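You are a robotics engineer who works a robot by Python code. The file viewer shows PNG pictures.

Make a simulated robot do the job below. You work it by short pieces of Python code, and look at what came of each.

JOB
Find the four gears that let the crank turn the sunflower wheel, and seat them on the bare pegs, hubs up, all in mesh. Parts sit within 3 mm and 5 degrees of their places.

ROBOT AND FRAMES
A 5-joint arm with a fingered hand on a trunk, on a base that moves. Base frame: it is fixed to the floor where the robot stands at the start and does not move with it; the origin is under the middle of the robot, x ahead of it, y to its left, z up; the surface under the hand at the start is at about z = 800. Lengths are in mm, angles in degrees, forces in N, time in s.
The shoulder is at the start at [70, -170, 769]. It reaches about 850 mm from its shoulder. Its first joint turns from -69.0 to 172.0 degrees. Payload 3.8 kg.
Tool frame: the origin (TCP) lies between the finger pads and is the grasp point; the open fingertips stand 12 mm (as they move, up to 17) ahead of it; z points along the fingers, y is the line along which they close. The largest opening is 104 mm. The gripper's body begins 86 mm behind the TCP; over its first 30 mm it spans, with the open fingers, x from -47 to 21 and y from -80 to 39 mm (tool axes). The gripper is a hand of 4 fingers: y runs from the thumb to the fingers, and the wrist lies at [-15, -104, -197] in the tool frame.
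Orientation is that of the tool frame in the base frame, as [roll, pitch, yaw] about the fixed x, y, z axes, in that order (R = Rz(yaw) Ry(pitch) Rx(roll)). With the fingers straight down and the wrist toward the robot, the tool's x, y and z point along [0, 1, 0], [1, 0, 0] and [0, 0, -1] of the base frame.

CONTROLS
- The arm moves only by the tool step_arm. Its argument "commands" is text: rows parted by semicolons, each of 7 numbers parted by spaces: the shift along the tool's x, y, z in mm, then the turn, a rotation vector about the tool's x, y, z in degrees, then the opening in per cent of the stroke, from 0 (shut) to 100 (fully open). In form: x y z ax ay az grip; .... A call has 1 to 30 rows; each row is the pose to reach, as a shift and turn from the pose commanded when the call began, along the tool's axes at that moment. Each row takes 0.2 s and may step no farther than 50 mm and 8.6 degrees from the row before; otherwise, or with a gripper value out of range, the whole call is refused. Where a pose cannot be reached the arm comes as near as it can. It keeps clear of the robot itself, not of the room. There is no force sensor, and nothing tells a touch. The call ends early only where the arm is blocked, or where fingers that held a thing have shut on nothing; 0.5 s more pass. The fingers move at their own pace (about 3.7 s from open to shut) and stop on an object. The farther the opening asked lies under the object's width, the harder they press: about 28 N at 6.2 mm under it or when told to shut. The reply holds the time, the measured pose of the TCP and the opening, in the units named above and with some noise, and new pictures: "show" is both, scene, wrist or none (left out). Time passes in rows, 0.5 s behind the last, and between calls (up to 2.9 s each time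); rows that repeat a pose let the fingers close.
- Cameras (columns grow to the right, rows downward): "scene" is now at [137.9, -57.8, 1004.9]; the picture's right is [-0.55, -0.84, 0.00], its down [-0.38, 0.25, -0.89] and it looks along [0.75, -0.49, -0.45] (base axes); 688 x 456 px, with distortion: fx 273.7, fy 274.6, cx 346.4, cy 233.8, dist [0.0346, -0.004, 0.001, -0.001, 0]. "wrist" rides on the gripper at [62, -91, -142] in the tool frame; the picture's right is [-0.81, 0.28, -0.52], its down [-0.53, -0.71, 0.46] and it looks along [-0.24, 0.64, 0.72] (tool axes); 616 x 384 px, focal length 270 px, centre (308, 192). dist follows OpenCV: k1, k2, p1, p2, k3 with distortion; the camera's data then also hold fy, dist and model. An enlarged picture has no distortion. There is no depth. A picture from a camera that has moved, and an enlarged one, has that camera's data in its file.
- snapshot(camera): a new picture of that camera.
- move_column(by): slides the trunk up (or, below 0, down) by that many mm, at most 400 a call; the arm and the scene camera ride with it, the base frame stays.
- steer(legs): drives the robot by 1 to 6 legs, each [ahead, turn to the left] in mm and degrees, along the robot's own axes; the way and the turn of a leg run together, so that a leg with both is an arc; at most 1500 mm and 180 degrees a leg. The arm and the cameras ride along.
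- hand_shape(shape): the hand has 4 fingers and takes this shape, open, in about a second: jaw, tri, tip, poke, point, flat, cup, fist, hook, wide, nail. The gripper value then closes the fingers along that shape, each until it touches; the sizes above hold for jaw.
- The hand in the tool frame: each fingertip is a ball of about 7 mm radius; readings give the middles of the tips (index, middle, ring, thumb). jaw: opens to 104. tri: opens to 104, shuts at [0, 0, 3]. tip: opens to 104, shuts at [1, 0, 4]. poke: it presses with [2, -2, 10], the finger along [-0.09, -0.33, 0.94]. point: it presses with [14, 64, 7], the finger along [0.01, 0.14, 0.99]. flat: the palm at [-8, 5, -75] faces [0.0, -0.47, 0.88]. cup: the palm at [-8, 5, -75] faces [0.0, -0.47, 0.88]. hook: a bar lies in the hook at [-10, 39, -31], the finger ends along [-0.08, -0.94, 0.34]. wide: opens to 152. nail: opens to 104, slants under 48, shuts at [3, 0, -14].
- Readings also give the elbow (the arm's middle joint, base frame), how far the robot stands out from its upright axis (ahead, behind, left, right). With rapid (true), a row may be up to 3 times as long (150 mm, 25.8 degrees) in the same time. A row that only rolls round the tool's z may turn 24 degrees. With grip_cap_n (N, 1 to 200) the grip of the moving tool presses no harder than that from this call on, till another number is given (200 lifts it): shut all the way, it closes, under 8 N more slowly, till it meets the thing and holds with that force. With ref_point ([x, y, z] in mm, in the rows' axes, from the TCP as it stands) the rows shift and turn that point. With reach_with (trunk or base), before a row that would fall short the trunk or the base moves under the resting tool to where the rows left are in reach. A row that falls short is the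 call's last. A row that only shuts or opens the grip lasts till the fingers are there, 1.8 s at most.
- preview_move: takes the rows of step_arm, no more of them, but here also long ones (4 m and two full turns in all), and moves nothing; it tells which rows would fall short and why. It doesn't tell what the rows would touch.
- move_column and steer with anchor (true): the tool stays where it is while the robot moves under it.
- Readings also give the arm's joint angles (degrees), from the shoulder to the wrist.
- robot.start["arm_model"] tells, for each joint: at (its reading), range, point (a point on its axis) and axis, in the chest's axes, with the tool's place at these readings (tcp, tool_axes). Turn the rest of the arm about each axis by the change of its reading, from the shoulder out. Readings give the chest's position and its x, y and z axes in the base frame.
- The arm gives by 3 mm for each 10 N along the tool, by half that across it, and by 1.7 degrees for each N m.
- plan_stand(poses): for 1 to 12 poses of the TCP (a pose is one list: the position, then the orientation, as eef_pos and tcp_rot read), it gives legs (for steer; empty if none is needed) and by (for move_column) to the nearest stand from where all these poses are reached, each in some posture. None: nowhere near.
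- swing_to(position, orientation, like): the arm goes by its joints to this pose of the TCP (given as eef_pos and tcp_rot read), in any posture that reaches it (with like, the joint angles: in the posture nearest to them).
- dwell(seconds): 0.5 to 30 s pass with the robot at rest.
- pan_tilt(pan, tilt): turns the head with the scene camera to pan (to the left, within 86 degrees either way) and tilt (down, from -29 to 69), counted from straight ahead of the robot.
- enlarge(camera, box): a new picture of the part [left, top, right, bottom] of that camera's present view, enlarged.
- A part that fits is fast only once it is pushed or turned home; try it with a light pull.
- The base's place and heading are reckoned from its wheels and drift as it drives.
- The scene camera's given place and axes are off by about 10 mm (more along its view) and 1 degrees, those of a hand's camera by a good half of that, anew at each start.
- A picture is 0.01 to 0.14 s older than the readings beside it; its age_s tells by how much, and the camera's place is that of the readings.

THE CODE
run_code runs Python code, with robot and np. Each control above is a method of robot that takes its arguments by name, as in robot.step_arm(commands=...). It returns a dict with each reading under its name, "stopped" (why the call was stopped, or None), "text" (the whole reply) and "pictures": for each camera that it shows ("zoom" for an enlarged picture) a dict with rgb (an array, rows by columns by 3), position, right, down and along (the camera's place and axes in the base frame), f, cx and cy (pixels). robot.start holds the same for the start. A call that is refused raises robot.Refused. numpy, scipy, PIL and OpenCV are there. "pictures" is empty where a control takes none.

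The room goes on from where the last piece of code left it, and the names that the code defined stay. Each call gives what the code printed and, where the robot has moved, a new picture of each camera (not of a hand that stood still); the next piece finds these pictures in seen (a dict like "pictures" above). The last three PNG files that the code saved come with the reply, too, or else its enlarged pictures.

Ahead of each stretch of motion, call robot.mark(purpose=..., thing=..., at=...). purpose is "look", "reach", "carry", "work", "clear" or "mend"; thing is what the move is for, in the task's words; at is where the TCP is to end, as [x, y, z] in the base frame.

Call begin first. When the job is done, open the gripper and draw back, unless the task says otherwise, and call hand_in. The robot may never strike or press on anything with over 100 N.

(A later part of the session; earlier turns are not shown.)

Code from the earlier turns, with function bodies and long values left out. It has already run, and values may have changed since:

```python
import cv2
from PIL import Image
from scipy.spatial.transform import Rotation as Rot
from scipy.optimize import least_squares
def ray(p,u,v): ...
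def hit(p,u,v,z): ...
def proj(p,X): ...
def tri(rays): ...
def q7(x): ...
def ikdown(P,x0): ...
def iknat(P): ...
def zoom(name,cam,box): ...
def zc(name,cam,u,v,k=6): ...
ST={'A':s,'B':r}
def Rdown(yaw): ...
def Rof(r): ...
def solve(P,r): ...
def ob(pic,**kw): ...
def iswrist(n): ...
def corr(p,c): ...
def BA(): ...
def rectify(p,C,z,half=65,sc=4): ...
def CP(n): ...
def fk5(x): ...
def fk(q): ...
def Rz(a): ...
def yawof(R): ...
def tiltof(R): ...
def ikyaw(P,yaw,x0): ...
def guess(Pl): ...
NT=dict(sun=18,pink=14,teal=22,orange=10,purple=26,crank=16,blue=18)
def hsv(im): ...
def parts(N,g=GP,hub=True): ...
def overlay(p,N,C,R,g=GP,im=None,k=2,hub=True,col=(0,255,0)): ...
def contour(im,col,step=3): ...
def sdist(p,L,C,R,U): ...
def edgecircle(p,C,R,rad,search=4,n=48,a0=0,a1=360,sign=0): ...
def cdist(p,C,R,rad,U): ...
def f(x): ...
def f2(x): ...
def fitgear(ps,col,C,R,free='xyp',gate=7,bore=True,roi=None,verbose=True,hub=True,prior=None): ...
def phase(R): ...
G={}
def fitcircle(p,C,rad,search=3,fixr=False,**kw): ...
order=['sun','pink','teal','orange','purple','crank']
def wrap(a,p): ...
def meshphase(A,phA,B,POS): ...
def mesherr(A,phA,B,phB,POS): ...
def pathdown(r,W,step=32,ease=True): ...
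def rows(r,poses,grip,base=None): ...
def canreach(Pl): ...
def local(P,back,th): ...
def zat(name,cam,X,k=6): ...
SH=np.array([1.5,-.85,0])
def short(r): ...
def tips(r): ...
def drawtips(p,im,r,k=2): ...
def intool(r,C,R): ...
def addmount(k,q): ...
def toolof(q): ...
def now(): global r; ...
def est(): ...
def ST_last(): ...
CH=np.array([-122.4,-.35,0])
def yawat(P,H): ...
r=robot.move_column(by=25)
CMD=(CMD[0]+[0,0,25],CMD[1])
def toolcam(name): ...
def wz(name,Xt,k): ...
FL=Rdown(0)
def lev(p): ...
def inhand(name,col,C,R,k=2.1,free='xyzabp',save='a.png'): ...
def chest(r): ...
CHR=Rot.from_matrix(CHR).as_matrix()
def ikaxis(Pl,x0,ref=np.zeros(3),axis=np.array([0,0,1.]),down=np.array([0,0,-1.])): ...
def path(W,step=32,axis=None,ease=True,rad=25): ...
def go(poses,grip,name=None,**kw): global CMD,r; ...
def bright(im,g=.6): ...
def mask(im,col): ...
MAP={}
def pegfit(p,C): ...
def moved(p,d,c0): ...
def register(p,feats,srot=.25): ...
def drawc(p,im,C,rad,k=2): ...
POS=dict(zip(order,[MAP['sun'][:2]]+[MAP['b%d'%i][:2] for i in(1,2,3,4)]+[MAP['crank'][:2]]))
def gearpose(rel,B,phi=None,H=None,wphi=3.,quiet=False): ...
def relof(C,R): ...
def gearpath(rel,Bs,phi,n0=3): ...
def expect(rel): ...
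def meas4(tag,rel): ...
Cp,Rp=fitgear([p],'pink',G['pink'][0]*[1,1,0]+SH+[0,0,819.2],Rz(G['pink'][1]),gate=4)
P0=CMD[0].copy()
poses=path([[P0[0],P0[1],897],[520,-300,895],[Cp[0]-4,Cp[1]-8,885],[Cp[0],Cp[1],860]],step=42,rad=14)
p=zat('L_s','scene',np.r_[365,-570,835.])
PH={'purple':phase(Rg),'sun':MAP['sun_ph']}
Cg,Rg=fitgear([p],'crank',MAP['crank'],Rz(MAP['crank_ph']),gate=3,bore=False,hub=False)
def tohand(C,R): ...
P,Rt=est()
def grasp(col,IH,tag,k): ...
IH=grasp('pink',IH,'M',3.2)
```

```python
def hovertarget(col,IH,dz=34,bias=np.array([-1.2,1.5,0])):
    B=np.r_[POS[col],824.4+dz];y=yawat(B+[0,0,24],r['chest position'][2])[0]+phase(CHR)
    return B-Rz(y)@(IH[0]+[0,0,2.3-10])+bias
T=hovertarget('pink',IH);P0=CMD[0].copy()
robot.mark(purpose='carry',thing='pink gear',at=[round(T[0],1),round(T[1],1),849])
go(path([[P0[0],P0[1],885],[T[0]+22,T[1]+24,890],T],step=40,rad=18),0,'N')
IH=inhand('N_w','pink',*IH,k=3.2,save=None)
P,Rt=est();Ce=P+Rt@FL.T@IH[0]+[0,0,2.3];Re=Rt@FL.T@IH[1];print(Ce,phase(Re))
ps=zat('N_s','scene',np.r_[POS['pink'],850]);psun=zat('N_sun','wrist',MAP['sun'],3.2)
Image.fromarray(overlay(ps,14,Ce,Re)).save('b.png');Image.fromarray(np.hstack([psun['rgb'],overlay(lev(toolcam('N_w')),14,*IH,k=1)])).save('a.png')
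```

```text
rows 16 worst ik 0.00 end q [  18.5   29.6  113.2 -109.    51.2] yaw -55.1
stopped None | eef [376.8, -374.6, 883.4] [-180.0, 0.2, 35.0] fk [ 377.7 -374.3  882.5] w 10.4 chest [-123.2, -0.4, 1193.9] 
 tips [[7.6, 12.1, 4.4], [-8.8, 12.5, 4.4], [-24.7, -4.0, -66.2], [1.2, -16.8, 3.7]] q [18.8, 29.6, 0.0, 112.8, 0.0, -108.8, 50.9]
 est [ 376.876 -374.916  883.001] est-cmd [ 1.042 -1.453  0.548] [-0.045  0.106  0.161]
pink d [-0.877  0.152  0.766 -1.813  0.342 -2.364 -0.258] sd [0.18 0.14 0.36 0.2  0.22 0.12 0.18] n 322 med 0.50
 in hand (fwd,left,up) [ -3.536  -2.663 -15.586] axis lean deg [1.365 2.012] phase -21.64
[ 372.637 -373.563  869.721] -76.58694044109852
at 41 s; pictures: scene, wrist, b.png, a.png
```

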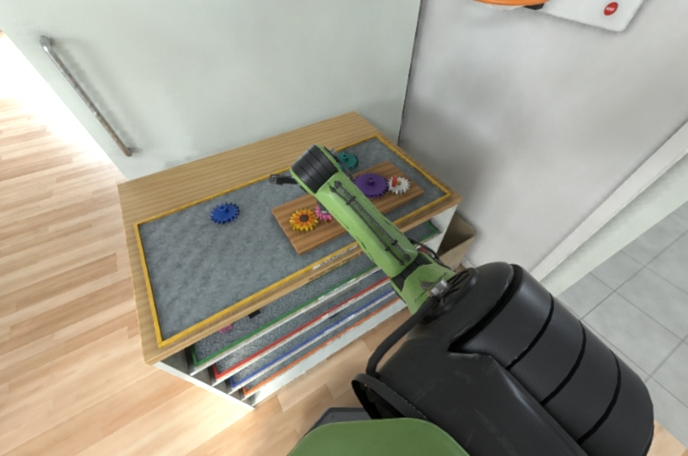

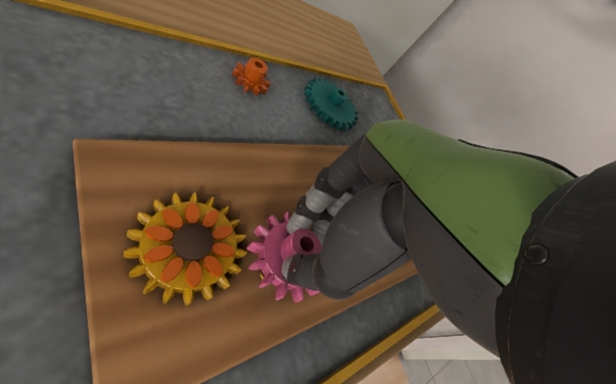

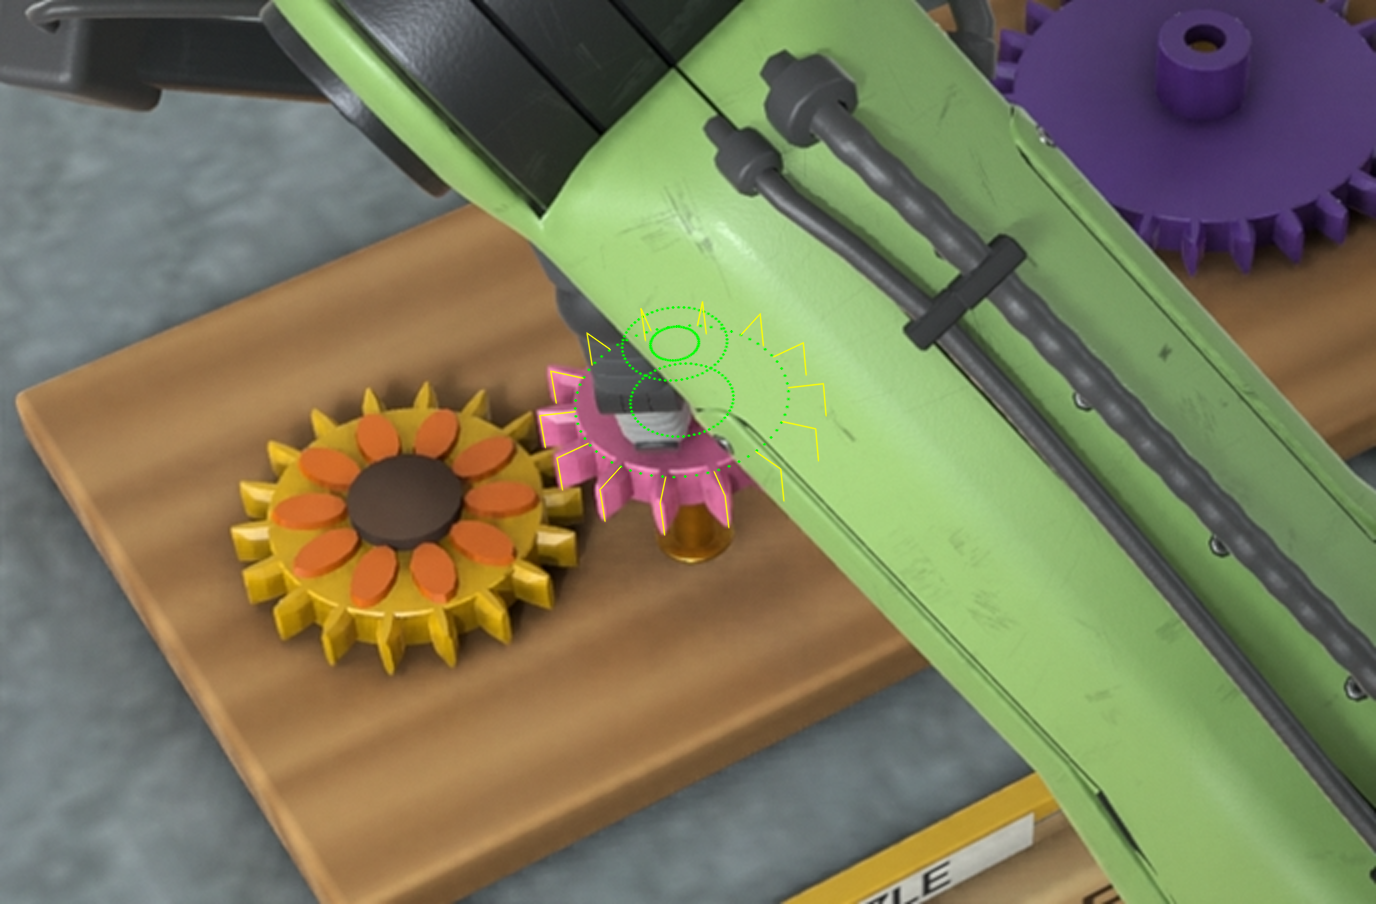

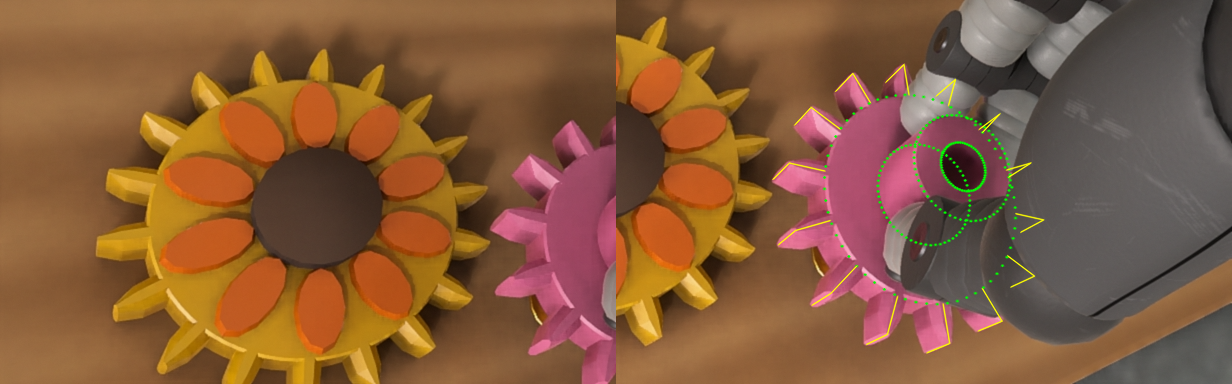

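```python
Cg,Rg=fitgear([CP('D_sun'),CP('G_sun'),ps],'sun',np.r_[MAP['sun'][:2],835.5],Rz(MAP['sun_ph']),gate=3,bore=False,hub=False);MAP['sun']=Cg;MAP['sun_ph']=phase(Rg);print(Cg)
KZ=dict(sun=2.9,pink=3.2,teal=2.4,orange=3.8,purple=2.0)
def measure(tag,col,Ce,Re,marks,off=np.array([-1.5,1.,-2.2]),scene=True,extra=[]):
    feats=list(extra);ims=[]
    for m,k,sg in marks:
        p=zat(tag+'_'+m,'wrist',MAP[m]+off+[0,0,3],k);hub=m not in('sun','crank')
        Cm,Rm=fitgear([p],m,MAP[m]+off,Rz(MAP[m+'_ph']),'xyzp',bore=hub,hub=hub,gate=7)
        feats.append((MAP[m],Cm,sg,sg*6));ims.append(overlay(p,NT[m],Cm,Rm,k=1,hub=hub))
    pw=zat(tag+'_w','wrist',Ce+off,KZ[col]);pw=moved(pw,register(pw,feats),None)
    C1,R1=fitgear([pw],col,Ce,Re,'xyzabp',gate=8);C2,R2=C1,R1
    ps=zat(tag+'_s','scene',np.r_[POS[col],850])
    if scene: C2,R2=fitgear([pw,ps],col,C1,R1,'xyzabp',gate=4,bore=False)
    B=np.r_[POS[col],824.4]
    print('lean',np.degrees(R1[:2,2]),np.degrees(R2[:2,2]),'phase %.2f %.2f'%(phase(R1),phase(R2)),'mod %.2f'%wrap(phase(R1),360/NT[col]))
    print('bore mouth - peg',C1-10*R1[:,2]-B,C2-10*R2[:,2]-B)
    ims=[overlay(pw,NT[col],C2,R2,k=1),overlay(ps,NT[col],C2,R2,k=1)[34:418,36:652]]+ims
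    if len(ims)%2: ims.append(ims[0]*0)
    Image.fromarray(np.vstack([np.hstack(ims[i:i+2]) for i in range(0,len(ims),2)])).save('a.png')
    return C2,R1
C2,R2=measure('N','pink',Ce,Re,[('sun',2.9,.2),('orange',6,.7),('teal',5,.7)])
```

```text
sun d [-0.384  0.236  0.     1.05 ] sd [0.07 0.05 0.08 0.08] n 621 med 0.67
[ 416.801 -326.581  835.5  ]
sun d [-1.998 -1.359  1.201  0.199  0.476] sd [0.06 0.07 0.25 0.03 0.12] n 535 med 0.40
orange d [-3.111 -0.087 -0.111 -0.11  -0.117] sd [0.57 0.58 0.58 0.15 0.24] n 301 med 0.63
teal d [-1.703 -1.062 -1.029  0.149  0.146] sd [0.3  0.59 0.39 0.07 0.17] n 352 med 0.48
reg [ 2.691  1.312  1.493 -0.205 -0.206 -0.049] res [0.779 0.858 0.271]
pink d [ 2.552 -0.647 -0.931  0.026 -0.214  0.044 -0.19 ] sd [0.03 0.22 0.34 0.22 0.18 0.11 0.18] n 327 med 0.51
pink d [-0.04  -0.467 -0.712 -0.615 -0.166  0.054  0.181] sd [0.04 0.11 0.18 0.36 0.29 0.14 0.11] n 350 med 0.47
lean [2.324 0.057] [2.158 0.672] phase -76.54 -76.50 mod 0.60
bore mouth - peg [ 1.57   0.118 34.399] [ 1.559 -0.456 33.687]
at 41 s; pictures: a.png
```

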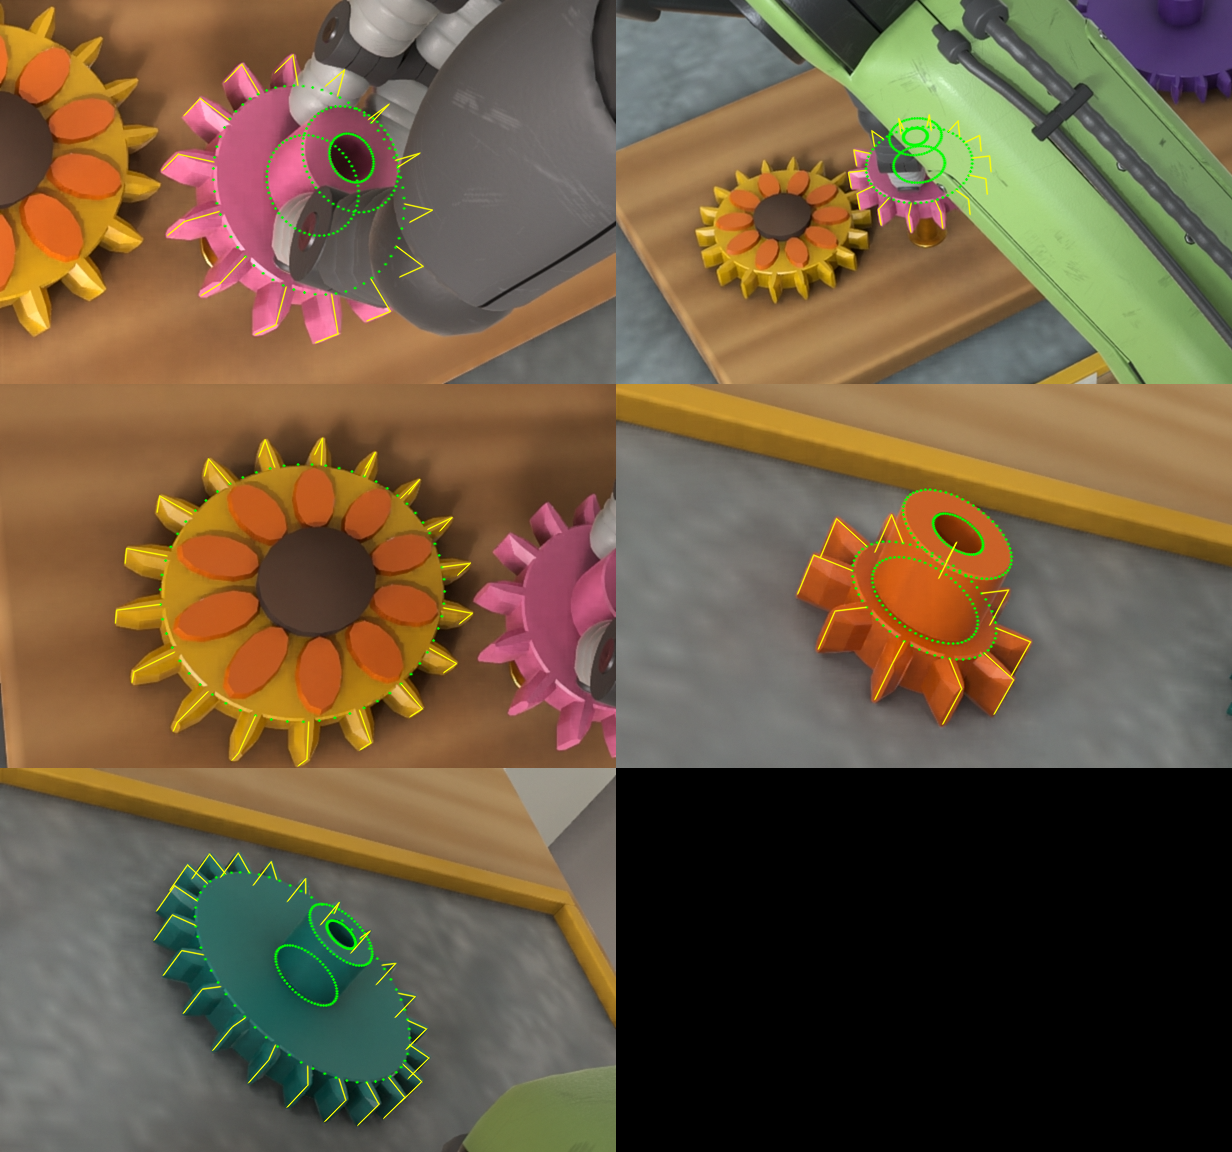

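```python
POS['sun']=MAP['sun'][:2]
rel=relof(C2,R2);phi=phase(R2)+wrap(meshphase('sun',MAP['sun_ph'],'pink',POS)-.4-phase(R2),360/14);print(phi)
gearpose(rel,MAP['b1']+[0,0,10],None)
def gearpath(rel,Bs,phi,n0=3,wphi=3.):
    T=[gearpose(rel,B,phi,wphi=wphi,quiet=i<len(Bs)-1) for i,B in enumerate(Bs)]
    dr=Rot.from_matrix(T[0][1]@CMD[1].T).as_rotvec()
    return [(CMD[0]+(T[0][0]-CMD[0])*t,Rot.from_rotvec(dr*t).as_matrix()@CMD[1]) for t in np.arange(1,n0+1)/n0]+T[1:]
go(gearpath(rel,[MAP['b1']+[0,0,27.5]],phi,3,wphi=.3),0,'O')
MK=[('sun',2.7,.2),('orange',6,.7),('teal',5,.7)]
C2,R2=measure('O','pink',*expect(rel),MK,off=np.array([-3,0,-1.5]))
```

```text
-75.99091907537533
H 1194 lean [-0.  0.] phase -76.2 tool tilt 2.3 yaw -54.8 q [  14.    29.9  113.5 -103.1   54.4]
H 1194 lean [0.  0.2] phase -77.0 tool tilt 2.3 yaw -55.5 q [  16.    30.2  114.8 -106.5   54. ]
stopped None | eef [374.8, -375.1, 875.7] [178.6, -1.6, 34.8] fk [ 375.2 -374.2  876.3] w 10.3 chest [-123.4, -0.4, 1193.9] 
 tips [[10.2, 11.7, 5.2], [-8.4, 12.7, 4.2], [-24.7, -4.0, -66.2], [0.1, -17.6, 2.9]] q [16.2, 30.2, 0.0, 114.3, 0.0, -106.2, 53.6]
 est [ 374.555 -374.596  875.967] est-cmd [ 1.217 -1.537 -0.319] [-0.083  0.049  0.283]
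sun d [-0.665  1.684  0.151  0.154  0.543] sd [0.07 0.07 0.25 0.03 0.12] n 500 med 0.37
orange d [-2.169  3.281 -0.357 -0.396 -0.264] sd [0.6  0.59 0.57 0.15 0.24] n 303 med 0.65
teal d [-0.112  1.499 -2.165  0.065  0.229] sd [0.31 0.59 0.38 0.07 0.17] n 348 med 0.50
reg [ 3.013 -0.802  1.674 -0.2   -0.164 -0.044] res [0.62  0.787 0.34 ]
pink d [ 0.042  0.178  0.464  0.185 -1.014  2.803 -0.169] sd [0.04 0.24 0.38 0.22 0.18 0.11 0.19] n 327 med 0.53
pink d [-0.015 -0.328 -0.51  -0.588 -0.102 -0.001  0.083] sd [0.04 0.11 0.18 0.36 0.29 0.13 0.11] n 356 med 0.51
lean [-0.982  0.003] [-1.084  0.591] phase -74.17 -74.17 mod 2.97
bore mouth - peg [ 0.219  0.21  27.965] [ 0.222 -0.221 27.456]
at 42 s; pictures: scene, wrist, a.png
```

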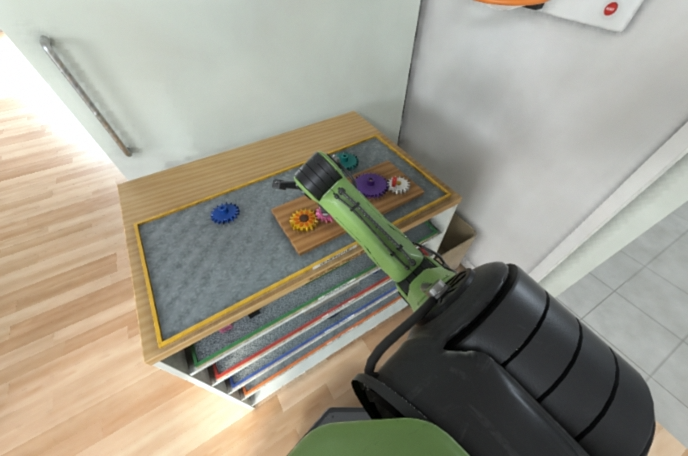

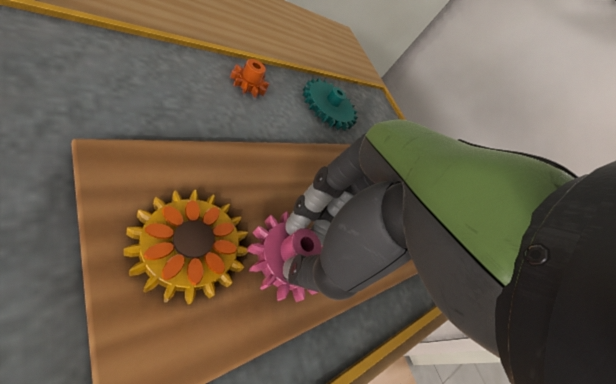

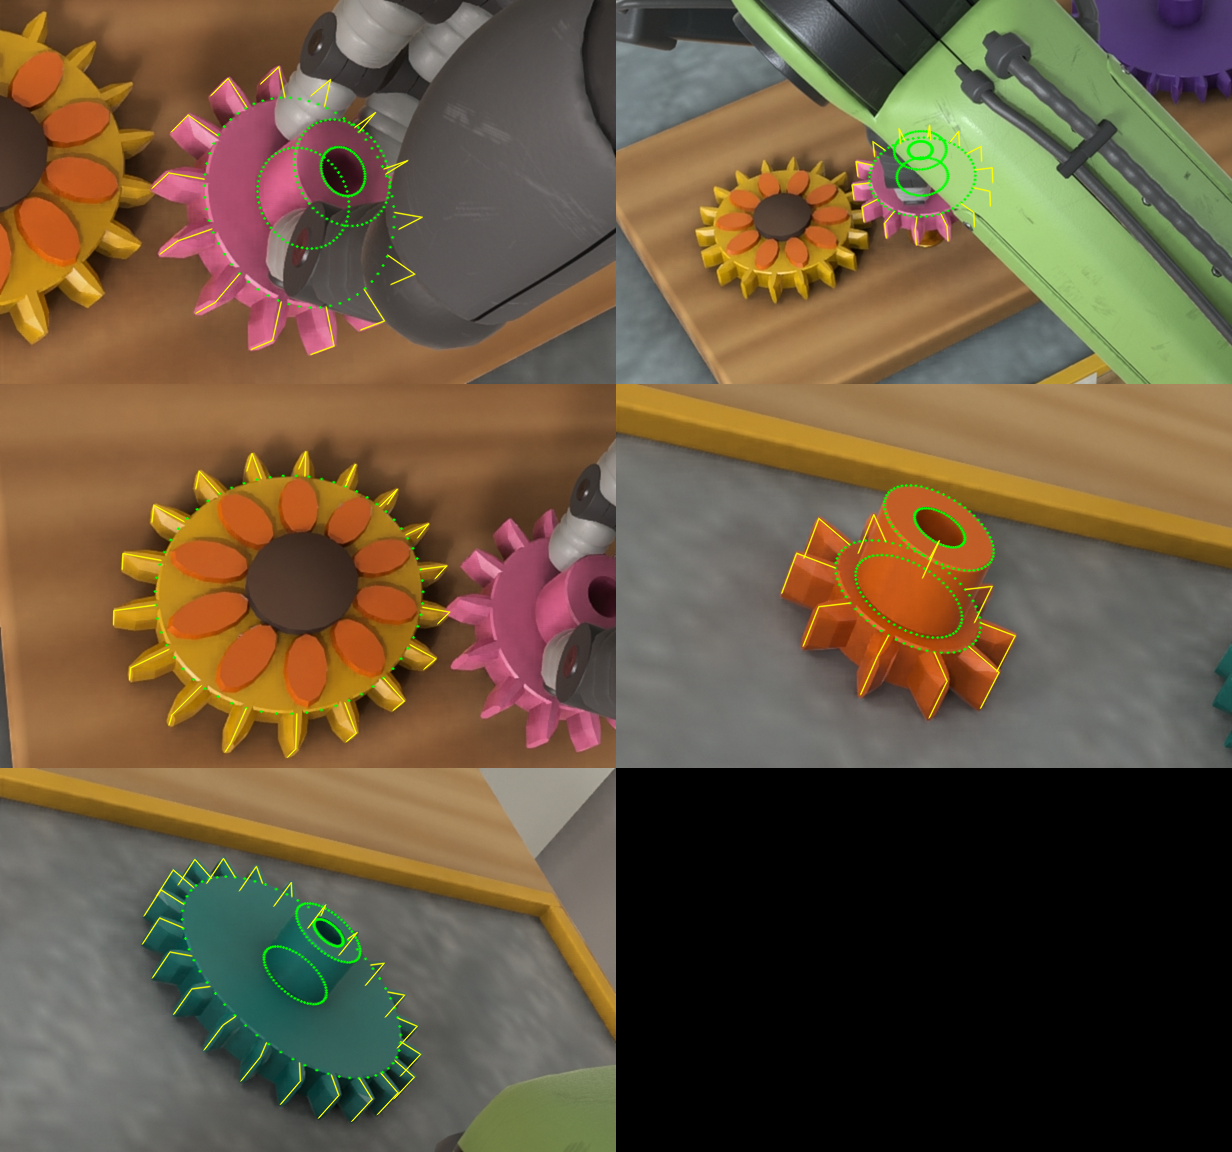

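```python
rel=relof(C2,R2)
go(gearpath(rel,[MAP['b1']+[0,0,z] for z in (25.5,23.5,21.5,19,16.5,14)],phi,1,wphi=.4),0,'P')
C2,R2=measure('P','pink',*expect(rel),[('sun',2.5,.2),('orange',6,.7)],off=np.array([-3.5,1,-1.5]))
```

```text
H 1194 lean [-0.1 -0.6] phase -74.3 tool tilt 1.5 yaw -55.7 q [  15.3   29.7  113.  -105.1   54.1]
stopped None | eef [374.7, -374.9, 861.6] [179.5, -1.6, 34.2] fk [ 374.8 -374.5  862.3] w 11.2 chest [-123.4, -0.3, 1193.9] 
 tips [[10.2, 11.7, 5.2], [-8.4, 12.7, 4.2], [-24.7, -4.0, -66.2], [0.1, -17.6, 2.9]] q [15.4, 29.7, 0.0, 112.6, 0.0, -104.8, 54.2]
 est [ 374.478 -374.855  861.661] est-cmd [ 0.966 -1.652 -1.182] [ 0.049 -0.178 -0.133]
sun d [ 0.326 -0.602 -1.25   0.139  0.63 ] sd [0.07 0.08 0.27 0.04 0.13] n 473 med 0.44
orange d [-1.03   0.79  -1.741 -0.355 -0.103] sd [0.55 0.54 0.49 0.13 0.23] n 313 med 0.63
reg [ 2.594  0.132  2.922 -0.132 -0.16  -0.008] res [0.413 0.809]
pink d [-0.01   0.588 -0.037  0.873 -0.28  -0.615 -0.003] sd [0.04 0.25 0.41 0.24 0.18 0.12 0.2 ] n 326 med 0.54
pink d [-0.031 -0.186 -0.264 -0.828 -0.051 -0.046  0.155] sd [0.04 0.12 0.2  0.42 0.28 0.13 0.11] n 356 med 0.58
lean [-0.381 -1.481] [-0.432 -0.653] phase -74.90 -74.94 mod 2.24
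bore mouth - peg [ 0.038  0.74  13.966] [ 0.016  0.409 13.7  ]
at 43 s; pictures: scene, wrist, a.png
```

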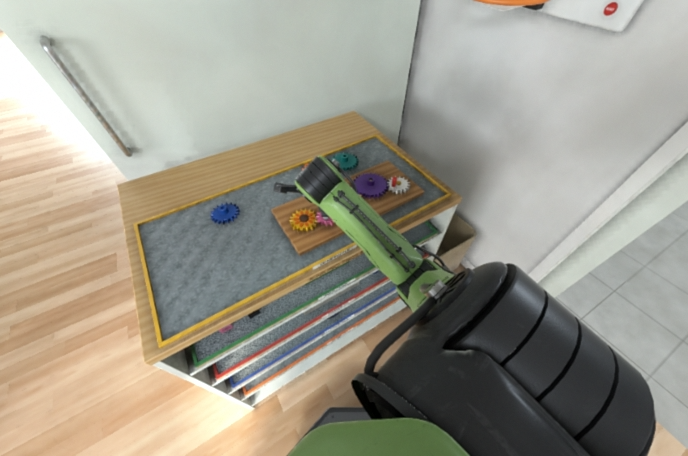

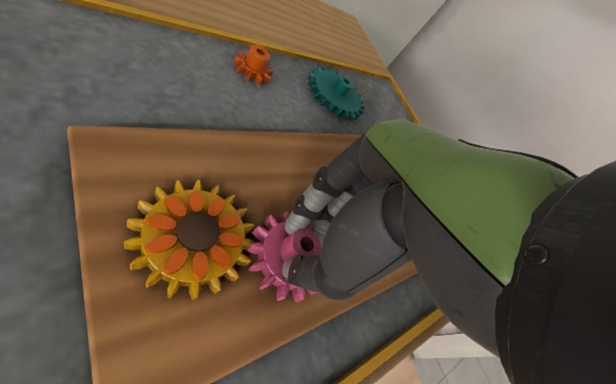

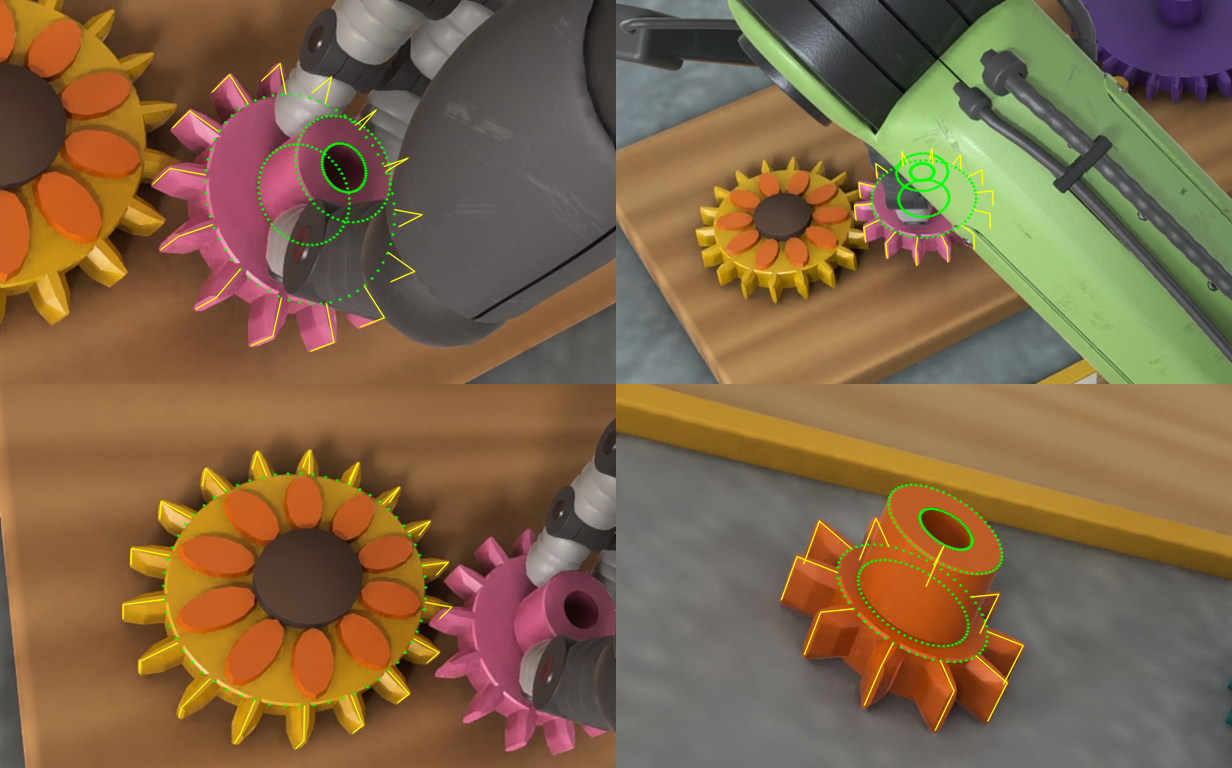

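```python
rel=relof(C2,Rot.from_rotvec([-.5,0,0],degrees=True).as_matrix()@R2)
go(gearpath(rel,[MAP['b1']+[0,.3,z] for z in (11,8.5,6,3.5,1.5,0,-.6)],phi,1,wphi=.4),0,'Q')
C2,R2=measure('Q','pink',*expect(rel),[('sun',2.5,.2),('orange',6,.7)],off=np.array([-3.3,.5,-2.3]))
p=zat('Q_hub','wrist',C2+[5,12,5],4);Image.fromarray(p['rgb']).save('b.png')
```

```text
H 1194 lean [-0.1 -0.9] phase -73.6 tool tilt 1.2 yaw -54.3 q [  13.8   29.4  111.9 -102.2   53.6]
stopped None | eef [374.6, -375.4, 849.2] [179.4, -1.2, 35.8] fk [ 375.5 -374.3  849.4] w 11.5 chest [-123.0, -0.8, 1193.8] 
 tips [[8.5, 10.6, 4.1], [-8.7, 12.3, 4.5], [-24.7, -4.0, -66.2], [1.1, -17.2, 2.8]] q [14.0, 29.4, 0.0, 111.6, 0.0, -101.9, 53.4]
 est [ 374.641 -374.864  849.163] est-cmd [ 1.051 -1.551  0.623] [-0.118 -0.198  0.134]
sun d [ 0.088  0.579 -0.068  0.15   0.639] sd [0.07 0.07 0.22 0.04 0.12] n 495 med 0.38
orange d [-2.22   3.007  0.332 -0.556 -0.561] sd [0.64 0.63 0.53 0.13 0.28] n 316 med 0.80
reg [ 2.73  -0.605  2.453 -0.127 -0.148 -0.021] res [0.338 1.072]
pink d [-0.001  0.455  2.605 -0.606 -0.281 -3.479 -0.048] sd [0.04 0.25 0.4  0.25 0.17 0.11 0.23] n 281 med 0.44
pink d [-0.031 -0.429 -0.616 -0.478 -0.285  0.081  0.281] sd [0.05 0.13 0.22 0.45 0.33 0.15 0.13] n 302 med 0.49
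lean [-0.403 -0.267] [-0.688  0.211] phase -77.05 -76.96 mod 0.10
bore mouth - peg [0.048 0.648 2.004] [0.067 0.136 1.388]
at 45 s; pictures: scene, wrist, a.png, b.png
```

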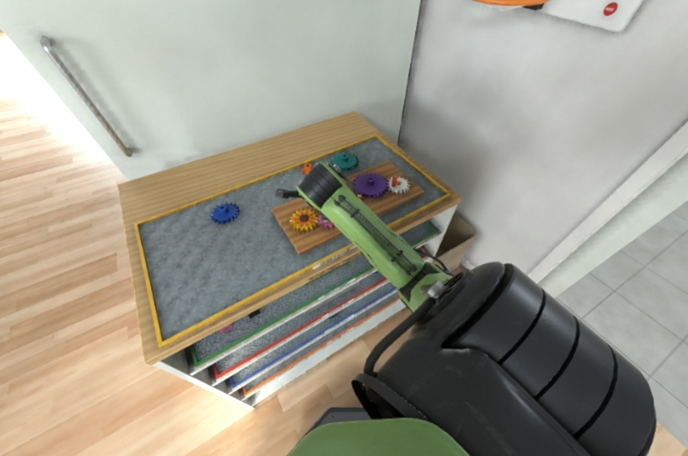

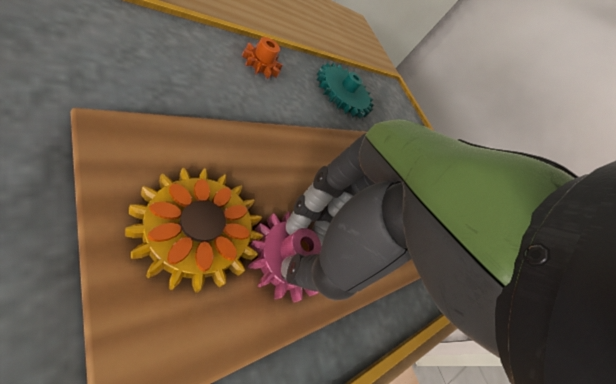

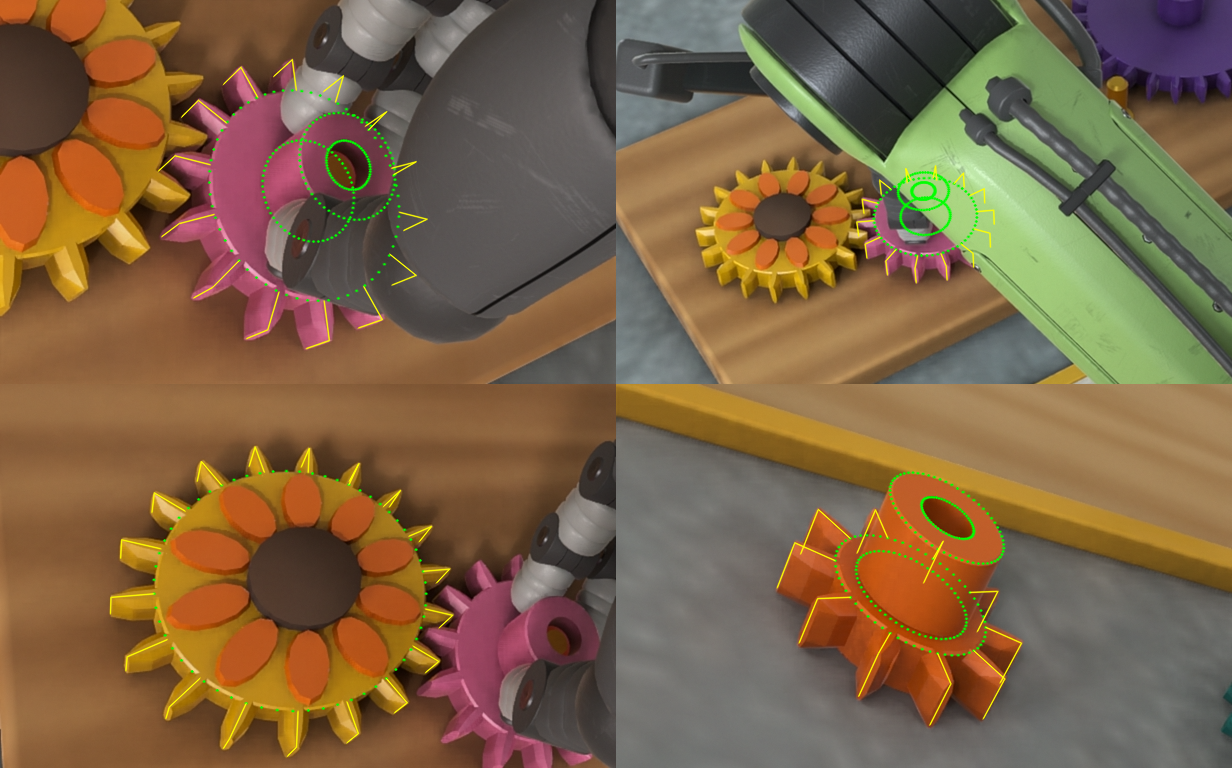

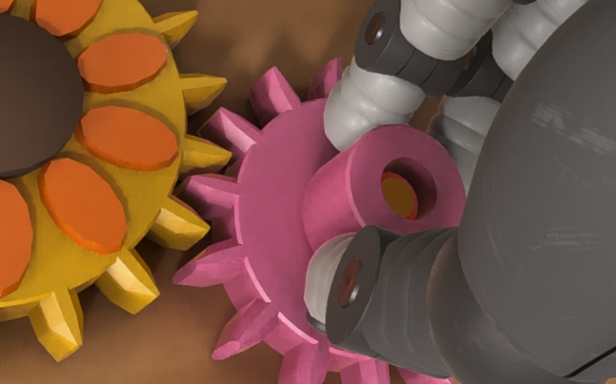

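```python
PH['pink']=phase(R2)
pt_=meshphase('pink',PH['pink'],'teal',POS);po_=meshphase('purple',PH['purple'],'orange',POS);print(pt_,po_,meshphase('teal',pt_,'orange',POS),meshphase('orange',po_,'teal',POS))
res=[]
for ahead in (0,20,40,60,80,100):
  for th in (2,0,-3,-6,-9,-12,-15):
    for H in (1194,1215,1235,1255,1275,1295):
        ok=True;err={};mg=99
        for k,want in (('teal',pt_),('orange',po_)):
            ys=[]
            for P in (np.r_[MAP[k][:2],833],np.r_[POS[k]+[2,-1],857],np.r_[POS[k],890],np.r_[MAP[k][:2],885]):
                Pl=local(P-CH-[0,0,H],-ahead,th);x,e,y=ikdown(Pl,guess(Pl));ys.append(y);mg=min(mg,x[3]+115,(x[2]-15)/2)
                if e>.3: ok=False;break
            if not ok:break
            err[k]=wrap(MAP[k+'_ph']+ys[1]-ys[0]-1-want,360/NT[k])
        if ok and mg>1: res.append((np.hypot(err['teal']*.77,err['orange']*.35),ahead,th,H,err['teal'],err['orange'],mg))
res.sort()
print(np.array(res[:14]).round(1));print(np.array([x for x in res if x[3]==1194][:8]).round(1))
```

```text
0.3408855292860036 -7.248292130705522 -4.769091593596727 1.4677948643354792
[[   2.5   40.    -6.  1194.     0.9   -7.     2.3]
 [   3.4  100.   -15.  1235.    -4.1    3.5   12.7]
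 [   3.4  100.   -15.  1255.    -3.9    4.8   11. ]
 [   3.5  100.   -15.  1215.    -4.4    2.3    8.6]
 [   3.7  100.   -15.  1275.    -3.8    6.2    7.4]
 [   3.7  100.   -15.  1194.    -4.8    1.1    4.5]
 [   3.8  100.   -12.  1275.    -4.7    3.2    9.7]
 [   3.8   60.    -6.  1235.     4.    -6.4    5.3]
 [   3.9  100.   -12.  1255.    -5.     1.5   12.7]
 [   4.   100.   -12.  1295.    -4.7    5.     5.2]
 [   4.1   60.    -6.  1215.     3.8   -8.1    2. ]
 [   4.2  100.   -12.  1235.    -5.4   -0.1    8.9]
 [   4.2   60.    -9.  1235.     5.4   -1.1    1.3]
 [   4.3   60.    -3.  1255.     0.9  -12.2    2.7]]
[[   2.5   40.    -6.  1194.     0.9   -7.     2.3]
 [   3.7  100.   -15.  1194.    -4.8    1.1    4.5]
 [   4.5   80.   -15.  1194.    -5.7    2.7    7.4]
 [   4.7   60.    -9.  1194.     5.9   -3.7    3.1]
 [   5.6   80.   -12.  1194.    -7.3   -1.1    3.8]
 [   5.9   60.   -12.  1194.     7.6    0.6    7. ]
 [   6.    60.   -15.  1194.    -7.6    3.9    2.9]]
at 45 s; pictures: none, as the robot has not moved
```

```python
for k in ('teal','orange'):
    for z in (833,885):
        x,e,t=canreach(local(np.r_[MAP[k][:2],z]-CH-[0,0,1194],-40,-6));print(k,x.round(0),round(e,1),t[:50])
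P0=CMD[0].copy()
robot.mark(purpose='clear',thing='pink gear',at=[P0[0]+25,P0[1]-20,895])
go([CMD],38)
go(path([[P0[0],P0[1],885],[P0[0]+25,P0[1]-20,895]],step=25,rad=10),38,'R')
p=zat('R_s','scene',np.r_[POS['pink'],850])
robot.mark(purpose='reach',thing='teal gear',at=[MAP['teal'][0],MAP['teal'][1],833])
cam0=robot.snapshot(camera='scene')['pictures']['scene']
r=robot.steer(legs=[[40,-6]]);print(r['text']);ST['S']=r
cam1=robot.snapshot(camera='scene')['pictures']['scene']
```

```text
teal [ 62.  29.  20. -50.  22.] 0.0 would fall short: row 1 (row 1: the arm can't take
teal [ 60.  30.  34. -63.  25.] 0.0 would fall short: row 1 (row 1: the arm can't take
orange [ 53.  20.  42. -61.  20.] 0.0 every row is in reach
orange [ 55.  21.  49. -70.  20.] 0.0 every row is in reach
stopped None | eef [374.2, -374.3, 848.4] [179.6, -1.0, 35.8] fk [ 375.2 -374.5  848.3] w 41.7 chest [-122.7, -1.1, 1193.8] 
 tips [[9.7, 27.0, 4.7], [-9.3, 25.9, 4.2], [-25.3, -7.1, -56.1], [-0.3, -27.6, 2.5]] q [13.9, 29.4, 0.0, 111.5, 0.0, -101.8, 53.4]
 est [ 374.436 -374.619  848.272] est-cmd [ 0.845 -1.306 -0.268] [-0.101  0.019  0.123]
rows 4 worst ik 0.00 end q [  23.6   30.3  107.1 -108.1   50.2] yaw -57.0
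stopped None | eef [397.1, -395.0, 894.8] [-179.9, 0.2, 33.1] fk [ 399.3 -394.3  895.6] w 41.4 chest [-122.7, -1.1, 1193.8] 
 tips [[9.7, 27.0, 4.7], [-9.3, 26.9, 3.2], [-24.9, -7.2, -55.0], [0.2, -27.6, 2.3]] q [23.9, 30.3, 0.0, 106.7, 0.0, -108.2, 49.9]
 est [ 397.943 -394.801  895.324] est-cmd [-0.648 -1.488  0.324] [-0.026  0.219  0.069]
t: 49.2
eef_pos: [392.4, -449.0, 895.7]
tcp_rot: [180.0, 0.1, 27.0]
gripper_width: 41.4
shape: tri
fingertips: [[9.7, 27.0, 4.7], [-9.3, 26.9, 3.2], [-24.9, -7.2, -55.0], [0.2, -27.6, 2.3]]
joint angles: [23.8, 30.3, 0.0, 106.9, 0.0, -108.2, 50.0]
elbow: [93.3, -364.6, 939.3]
trunk travel left (down, up): [-646.0, 294.0]
robot x, y, heading: [-83.0, -1.5, -6.4]
stands out: [566.0, 272.0, 309.0, 455.0]
chest position: [-85.1, -2.6, 1193.9]
chest axes: [[0.9942, -0.1072, 0.0004], [0.1072, 0.9942, -0.0001], [-0.0004, 0.0001, 1.0]]
head pan, tilt: [-45.1, 50.1]
at 49 s; pictures: scene, wrist, 275_zoom.png
```

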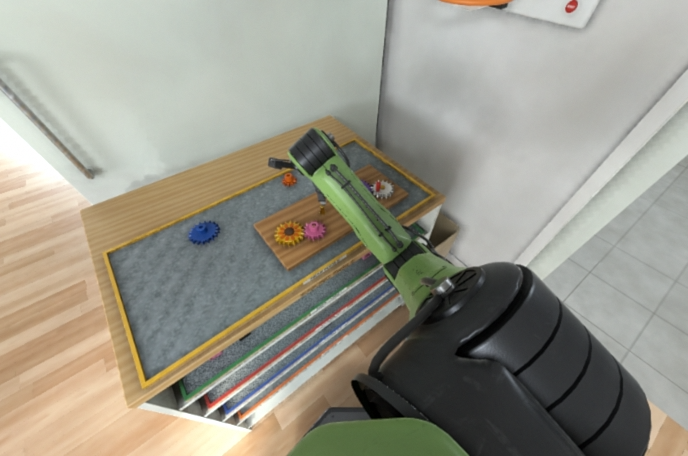

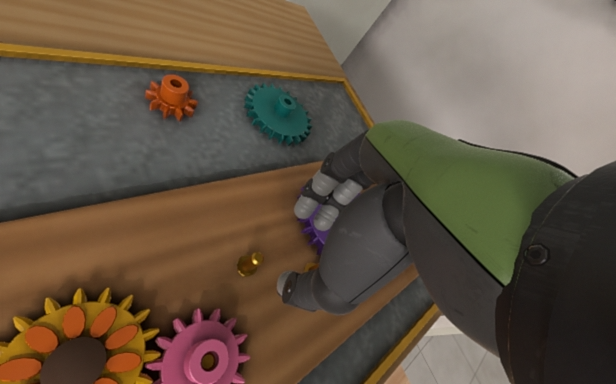

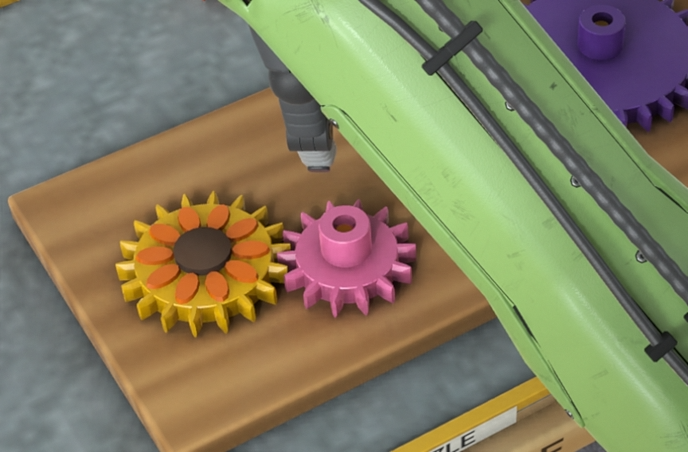

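```python
Cg,Rg=fitgear([CP('R_s')],'pink',np.r_[POS['pink'],835.5],Rz(PH['pink']),gate=4);MAP['pink']=Cg;MAP['pink_ph']=PH['pink']=phase(Rg)
Cg,Rg=fitgear([CP('L_s')],'purple',np.r_[POS['purple'],835.5],Rz(PH['purple']),gate=4);MAP['purple']=Cg;MAP['purple_ph']=phase(Rg)
Cg,Rg=fitgear([CP('L_s'),CP('G_crank')],'crank',np.r_[POS['crank'],835.5],Rz(PH['crank']),gate=3,bore=False,hub=False);MAP['crank']=Cg
camR=lambda q:Rot.from_matrix(np.array([q['right'],q['down'],q['along']]).T).as_matrix()
dR=camR(cam1)@camR(cam0).T;dt=cam1['position']-dR@cam0['position'];print(Rot.from_matrix(dR).as_rotvec(degrees=True))
CMD=(dR@CMD[0]+dt,dR@CMD[1]);CH=(dR@(CH+[0,0,1194])+dt)*[1,1,0];CHR=dR@CHR;print(CH,CHR[:,0],'est-cmd',est()[0]-CMD[0])
A=[];Bm=[]
for n,X,cols in [('S_s',np.r_[POS['pink'],840],['sun','pink']),('S_or',MAP['orange'],['orange']),('S_cr',MAP['crank'],['crank'])]:
    p=zat(n,'scene',X)
    for col in cols:
        hub=col not in('sun','crank');Cg,Rg=fitgear([p],col,MAP[col],Rz(MAP[col+'_ph']),bore=hub,hub=hub,gate=4);A.append(MAP[col]);Bm.append(Cg)
A=np.array(A);Bm=np.array(Bm);c0=A.mean(0)
o=least_squares(lambda x:((A-c0)@Rz(x[2]).T+c0+[x[0],x[1],0]-Bm).ravel(),np.zeros(3));print(o.x,o.fun.reshape(-1,3)[:,:2])
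for k in list(MAP):
    MAP[k]=MAP[k]+o.x[2] if k.endswith('_ph') else Rz(o.x[2])@(MAP[k]-c0)+c0+[o.x[0],o.x[1],0]
POS=dict(zip(order,[MAP['sun'][:2]]+[MAP['b%d'%i][:2] for i in(1,2,3,4)]+[MAP['crank'][:2]]))
zat('S_wp2','wrist',MAP['b2']+[0,0,12],6);zat('S_wpink','wrist',MAP['pink'],3.5);zat('S_wteal','wrist',MAP['teal'],5);zat('S_wor','wrist',MAP['orange'],6)
Ct=MAP['teal'];poses=path([[Ct[0]-10,Ct[1]+10,885],[Ct[0]-.8,Ct[1]+1,860]],step=40,rad=16)
print(robot.preview_move(commands=rows(r,poses,38,CMD))['text'])
poses2=path([[Ct[0]-10,Ct[1]+10,885],[Ct[0],Ct[1],860],[Ct[0],Ct[1],830]],step=40,rad=16)
print(robot.preview_move(commands=rows(r,poses2,38,CMD))['text'])
```

```text
pink d [ 0.246 -0.444 -1.659  0.706] sd [0.08 0.08 0.17 0.12] n 209 med 0.38
purple d [ 0.424 -0.54   0.011  0.447] sd [0.09 0.09 0.1  0.1 ] n 297 med 0.50
crank d [-0.307  0.53   0.052  0.651] sd [0.06 0.08 0.11 0.08] n 298 med 0.27
[-0.014 -0.027 -6.101]
[-83.222  -2.341   0.   ] [ 0.994 -0.107  0.   ] est-cmd [-0.527 -0.716  0.364]
sun d [-0.47  -1.134  0.021  1.09 ] sd [0.09 0.08 0.11 0.12] n 219 med 0.54
pink d [-0.884 -1.049 -0.147  0.679] sd [0.08 0.08 0.17 0.12] n 220 med 0.36
orange d [-1.254 -1.172 -0.382 -0.73 ] sd [0.13 0.11 0.44 0.15] n 153 med 0.40
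crank d [-1.378 -0.792 -0.115  0.6  ] sd [0.09 0.12 0.16 0.11] n 153 med 0.32
[-0.996 -1.037 -0.123] [[-0.26   0.114]
 [ 0.05   0.122]
 [ 0.191 -0.209]
 [ 0.019 -0.028]]
rows 8 worst ik 0.00 end q [ 59.7  29.4  30.1 -58.7  24.3] yaw -52.0
every row is in reach
fingertips at the last pose, as now bent (base frame): [[558.0, -617.0, 856.0], [544.0, -628.0, 856.0], [510.0, -611.0, 915.0], [517.0, -579.0, 858.0]]
rows 9 worst ik 0.00 end q [ 63.8  28.9  16.4 -47.9  20.8] yaw -49.4
every row is in reach
fingertips at the last pose, as now bent (base frame): [[559.0, -617.0, 826.0], [546.0, -628.0, 826.0], [511.0, -613.0, 885.0], [517.0, -581.0, 828.0]]
at 49 s; pictures: scene, wrist, 290_zoom.png, 292_zoom.png, 294_zoom.png
```

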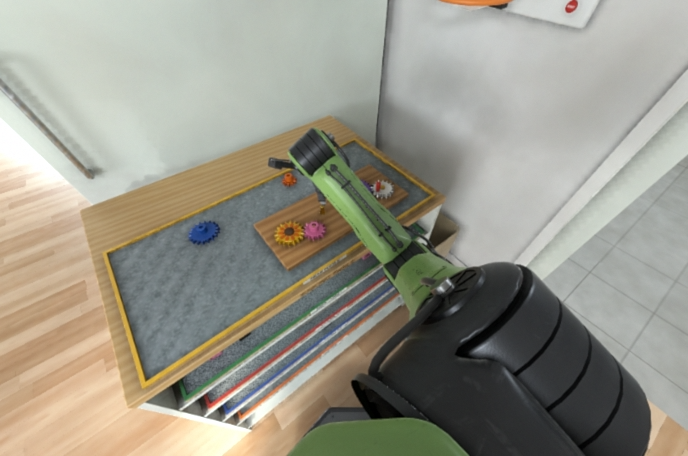

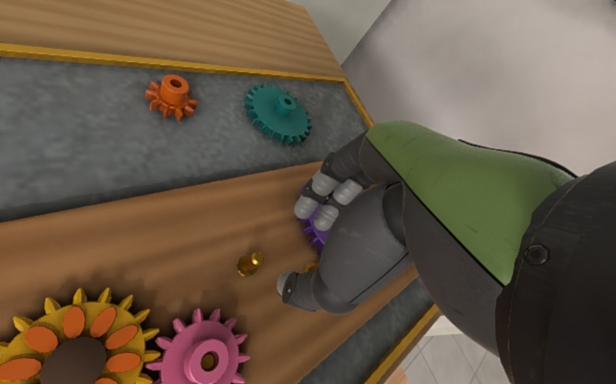

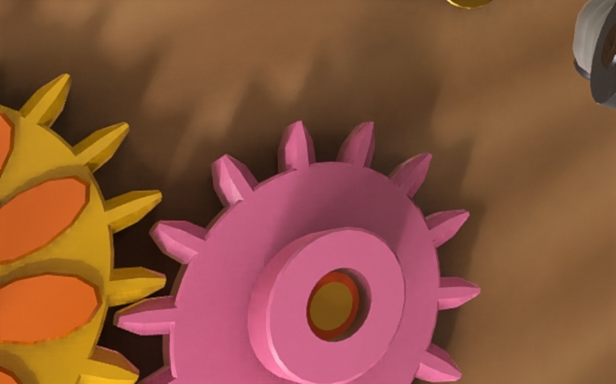

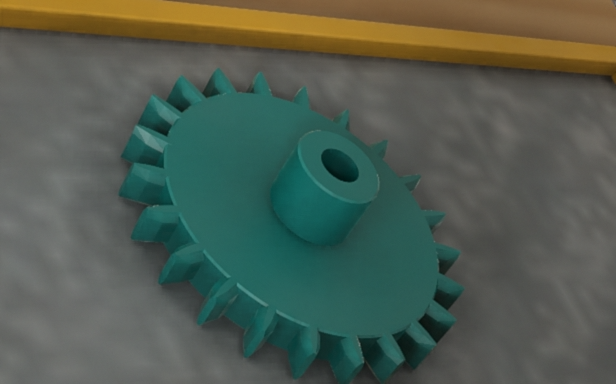

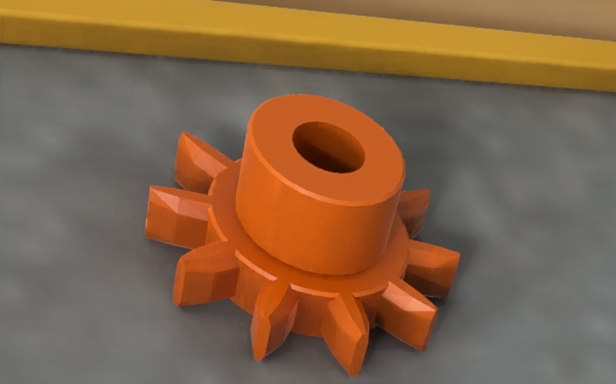

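```python
go(poses,38,'T')
IH=inhand('T_w','teal',*tohand(MAP['teal']+[-2.5,1,0],Rz(MAP['teal_ph'])),k=2.6,free='xyzp')
```

```text
stopped None | eef [534.7, -600.4, 859.3] [-179.6, 0.0, 37.9] fk [ 534.6 -600.4  860.4] w 41.4 chest [-83.6, -3.7, 1194.2] 
 tips [[9.7, 27.0, 4.7], [-9.3, 26.9, 3.2], [-24.9, -7.2, -55.0], [0.2, -27.6, 2.3]] q [60.4, 29.4, 0.0, 29.0, 0.0, -58.5, 24.1]
 est [ 534.527 -600.663  859.805] est-cmd [ 0.107  0.057 -0.195] [ 0.347  0.197 -0.019]
teal d [-0.304  0.097  0.697 -0.    -0.218] sd [0.14 0.1  0.31 0.05 0.16] n 444 med 0.46
 in hand (fwd,left,up) [ -1.076  -1.406 -42.213] axis lean deg [-0.395  0.059] phase 45.40
at 51 s; pictures: scene, wrist, a.png
```

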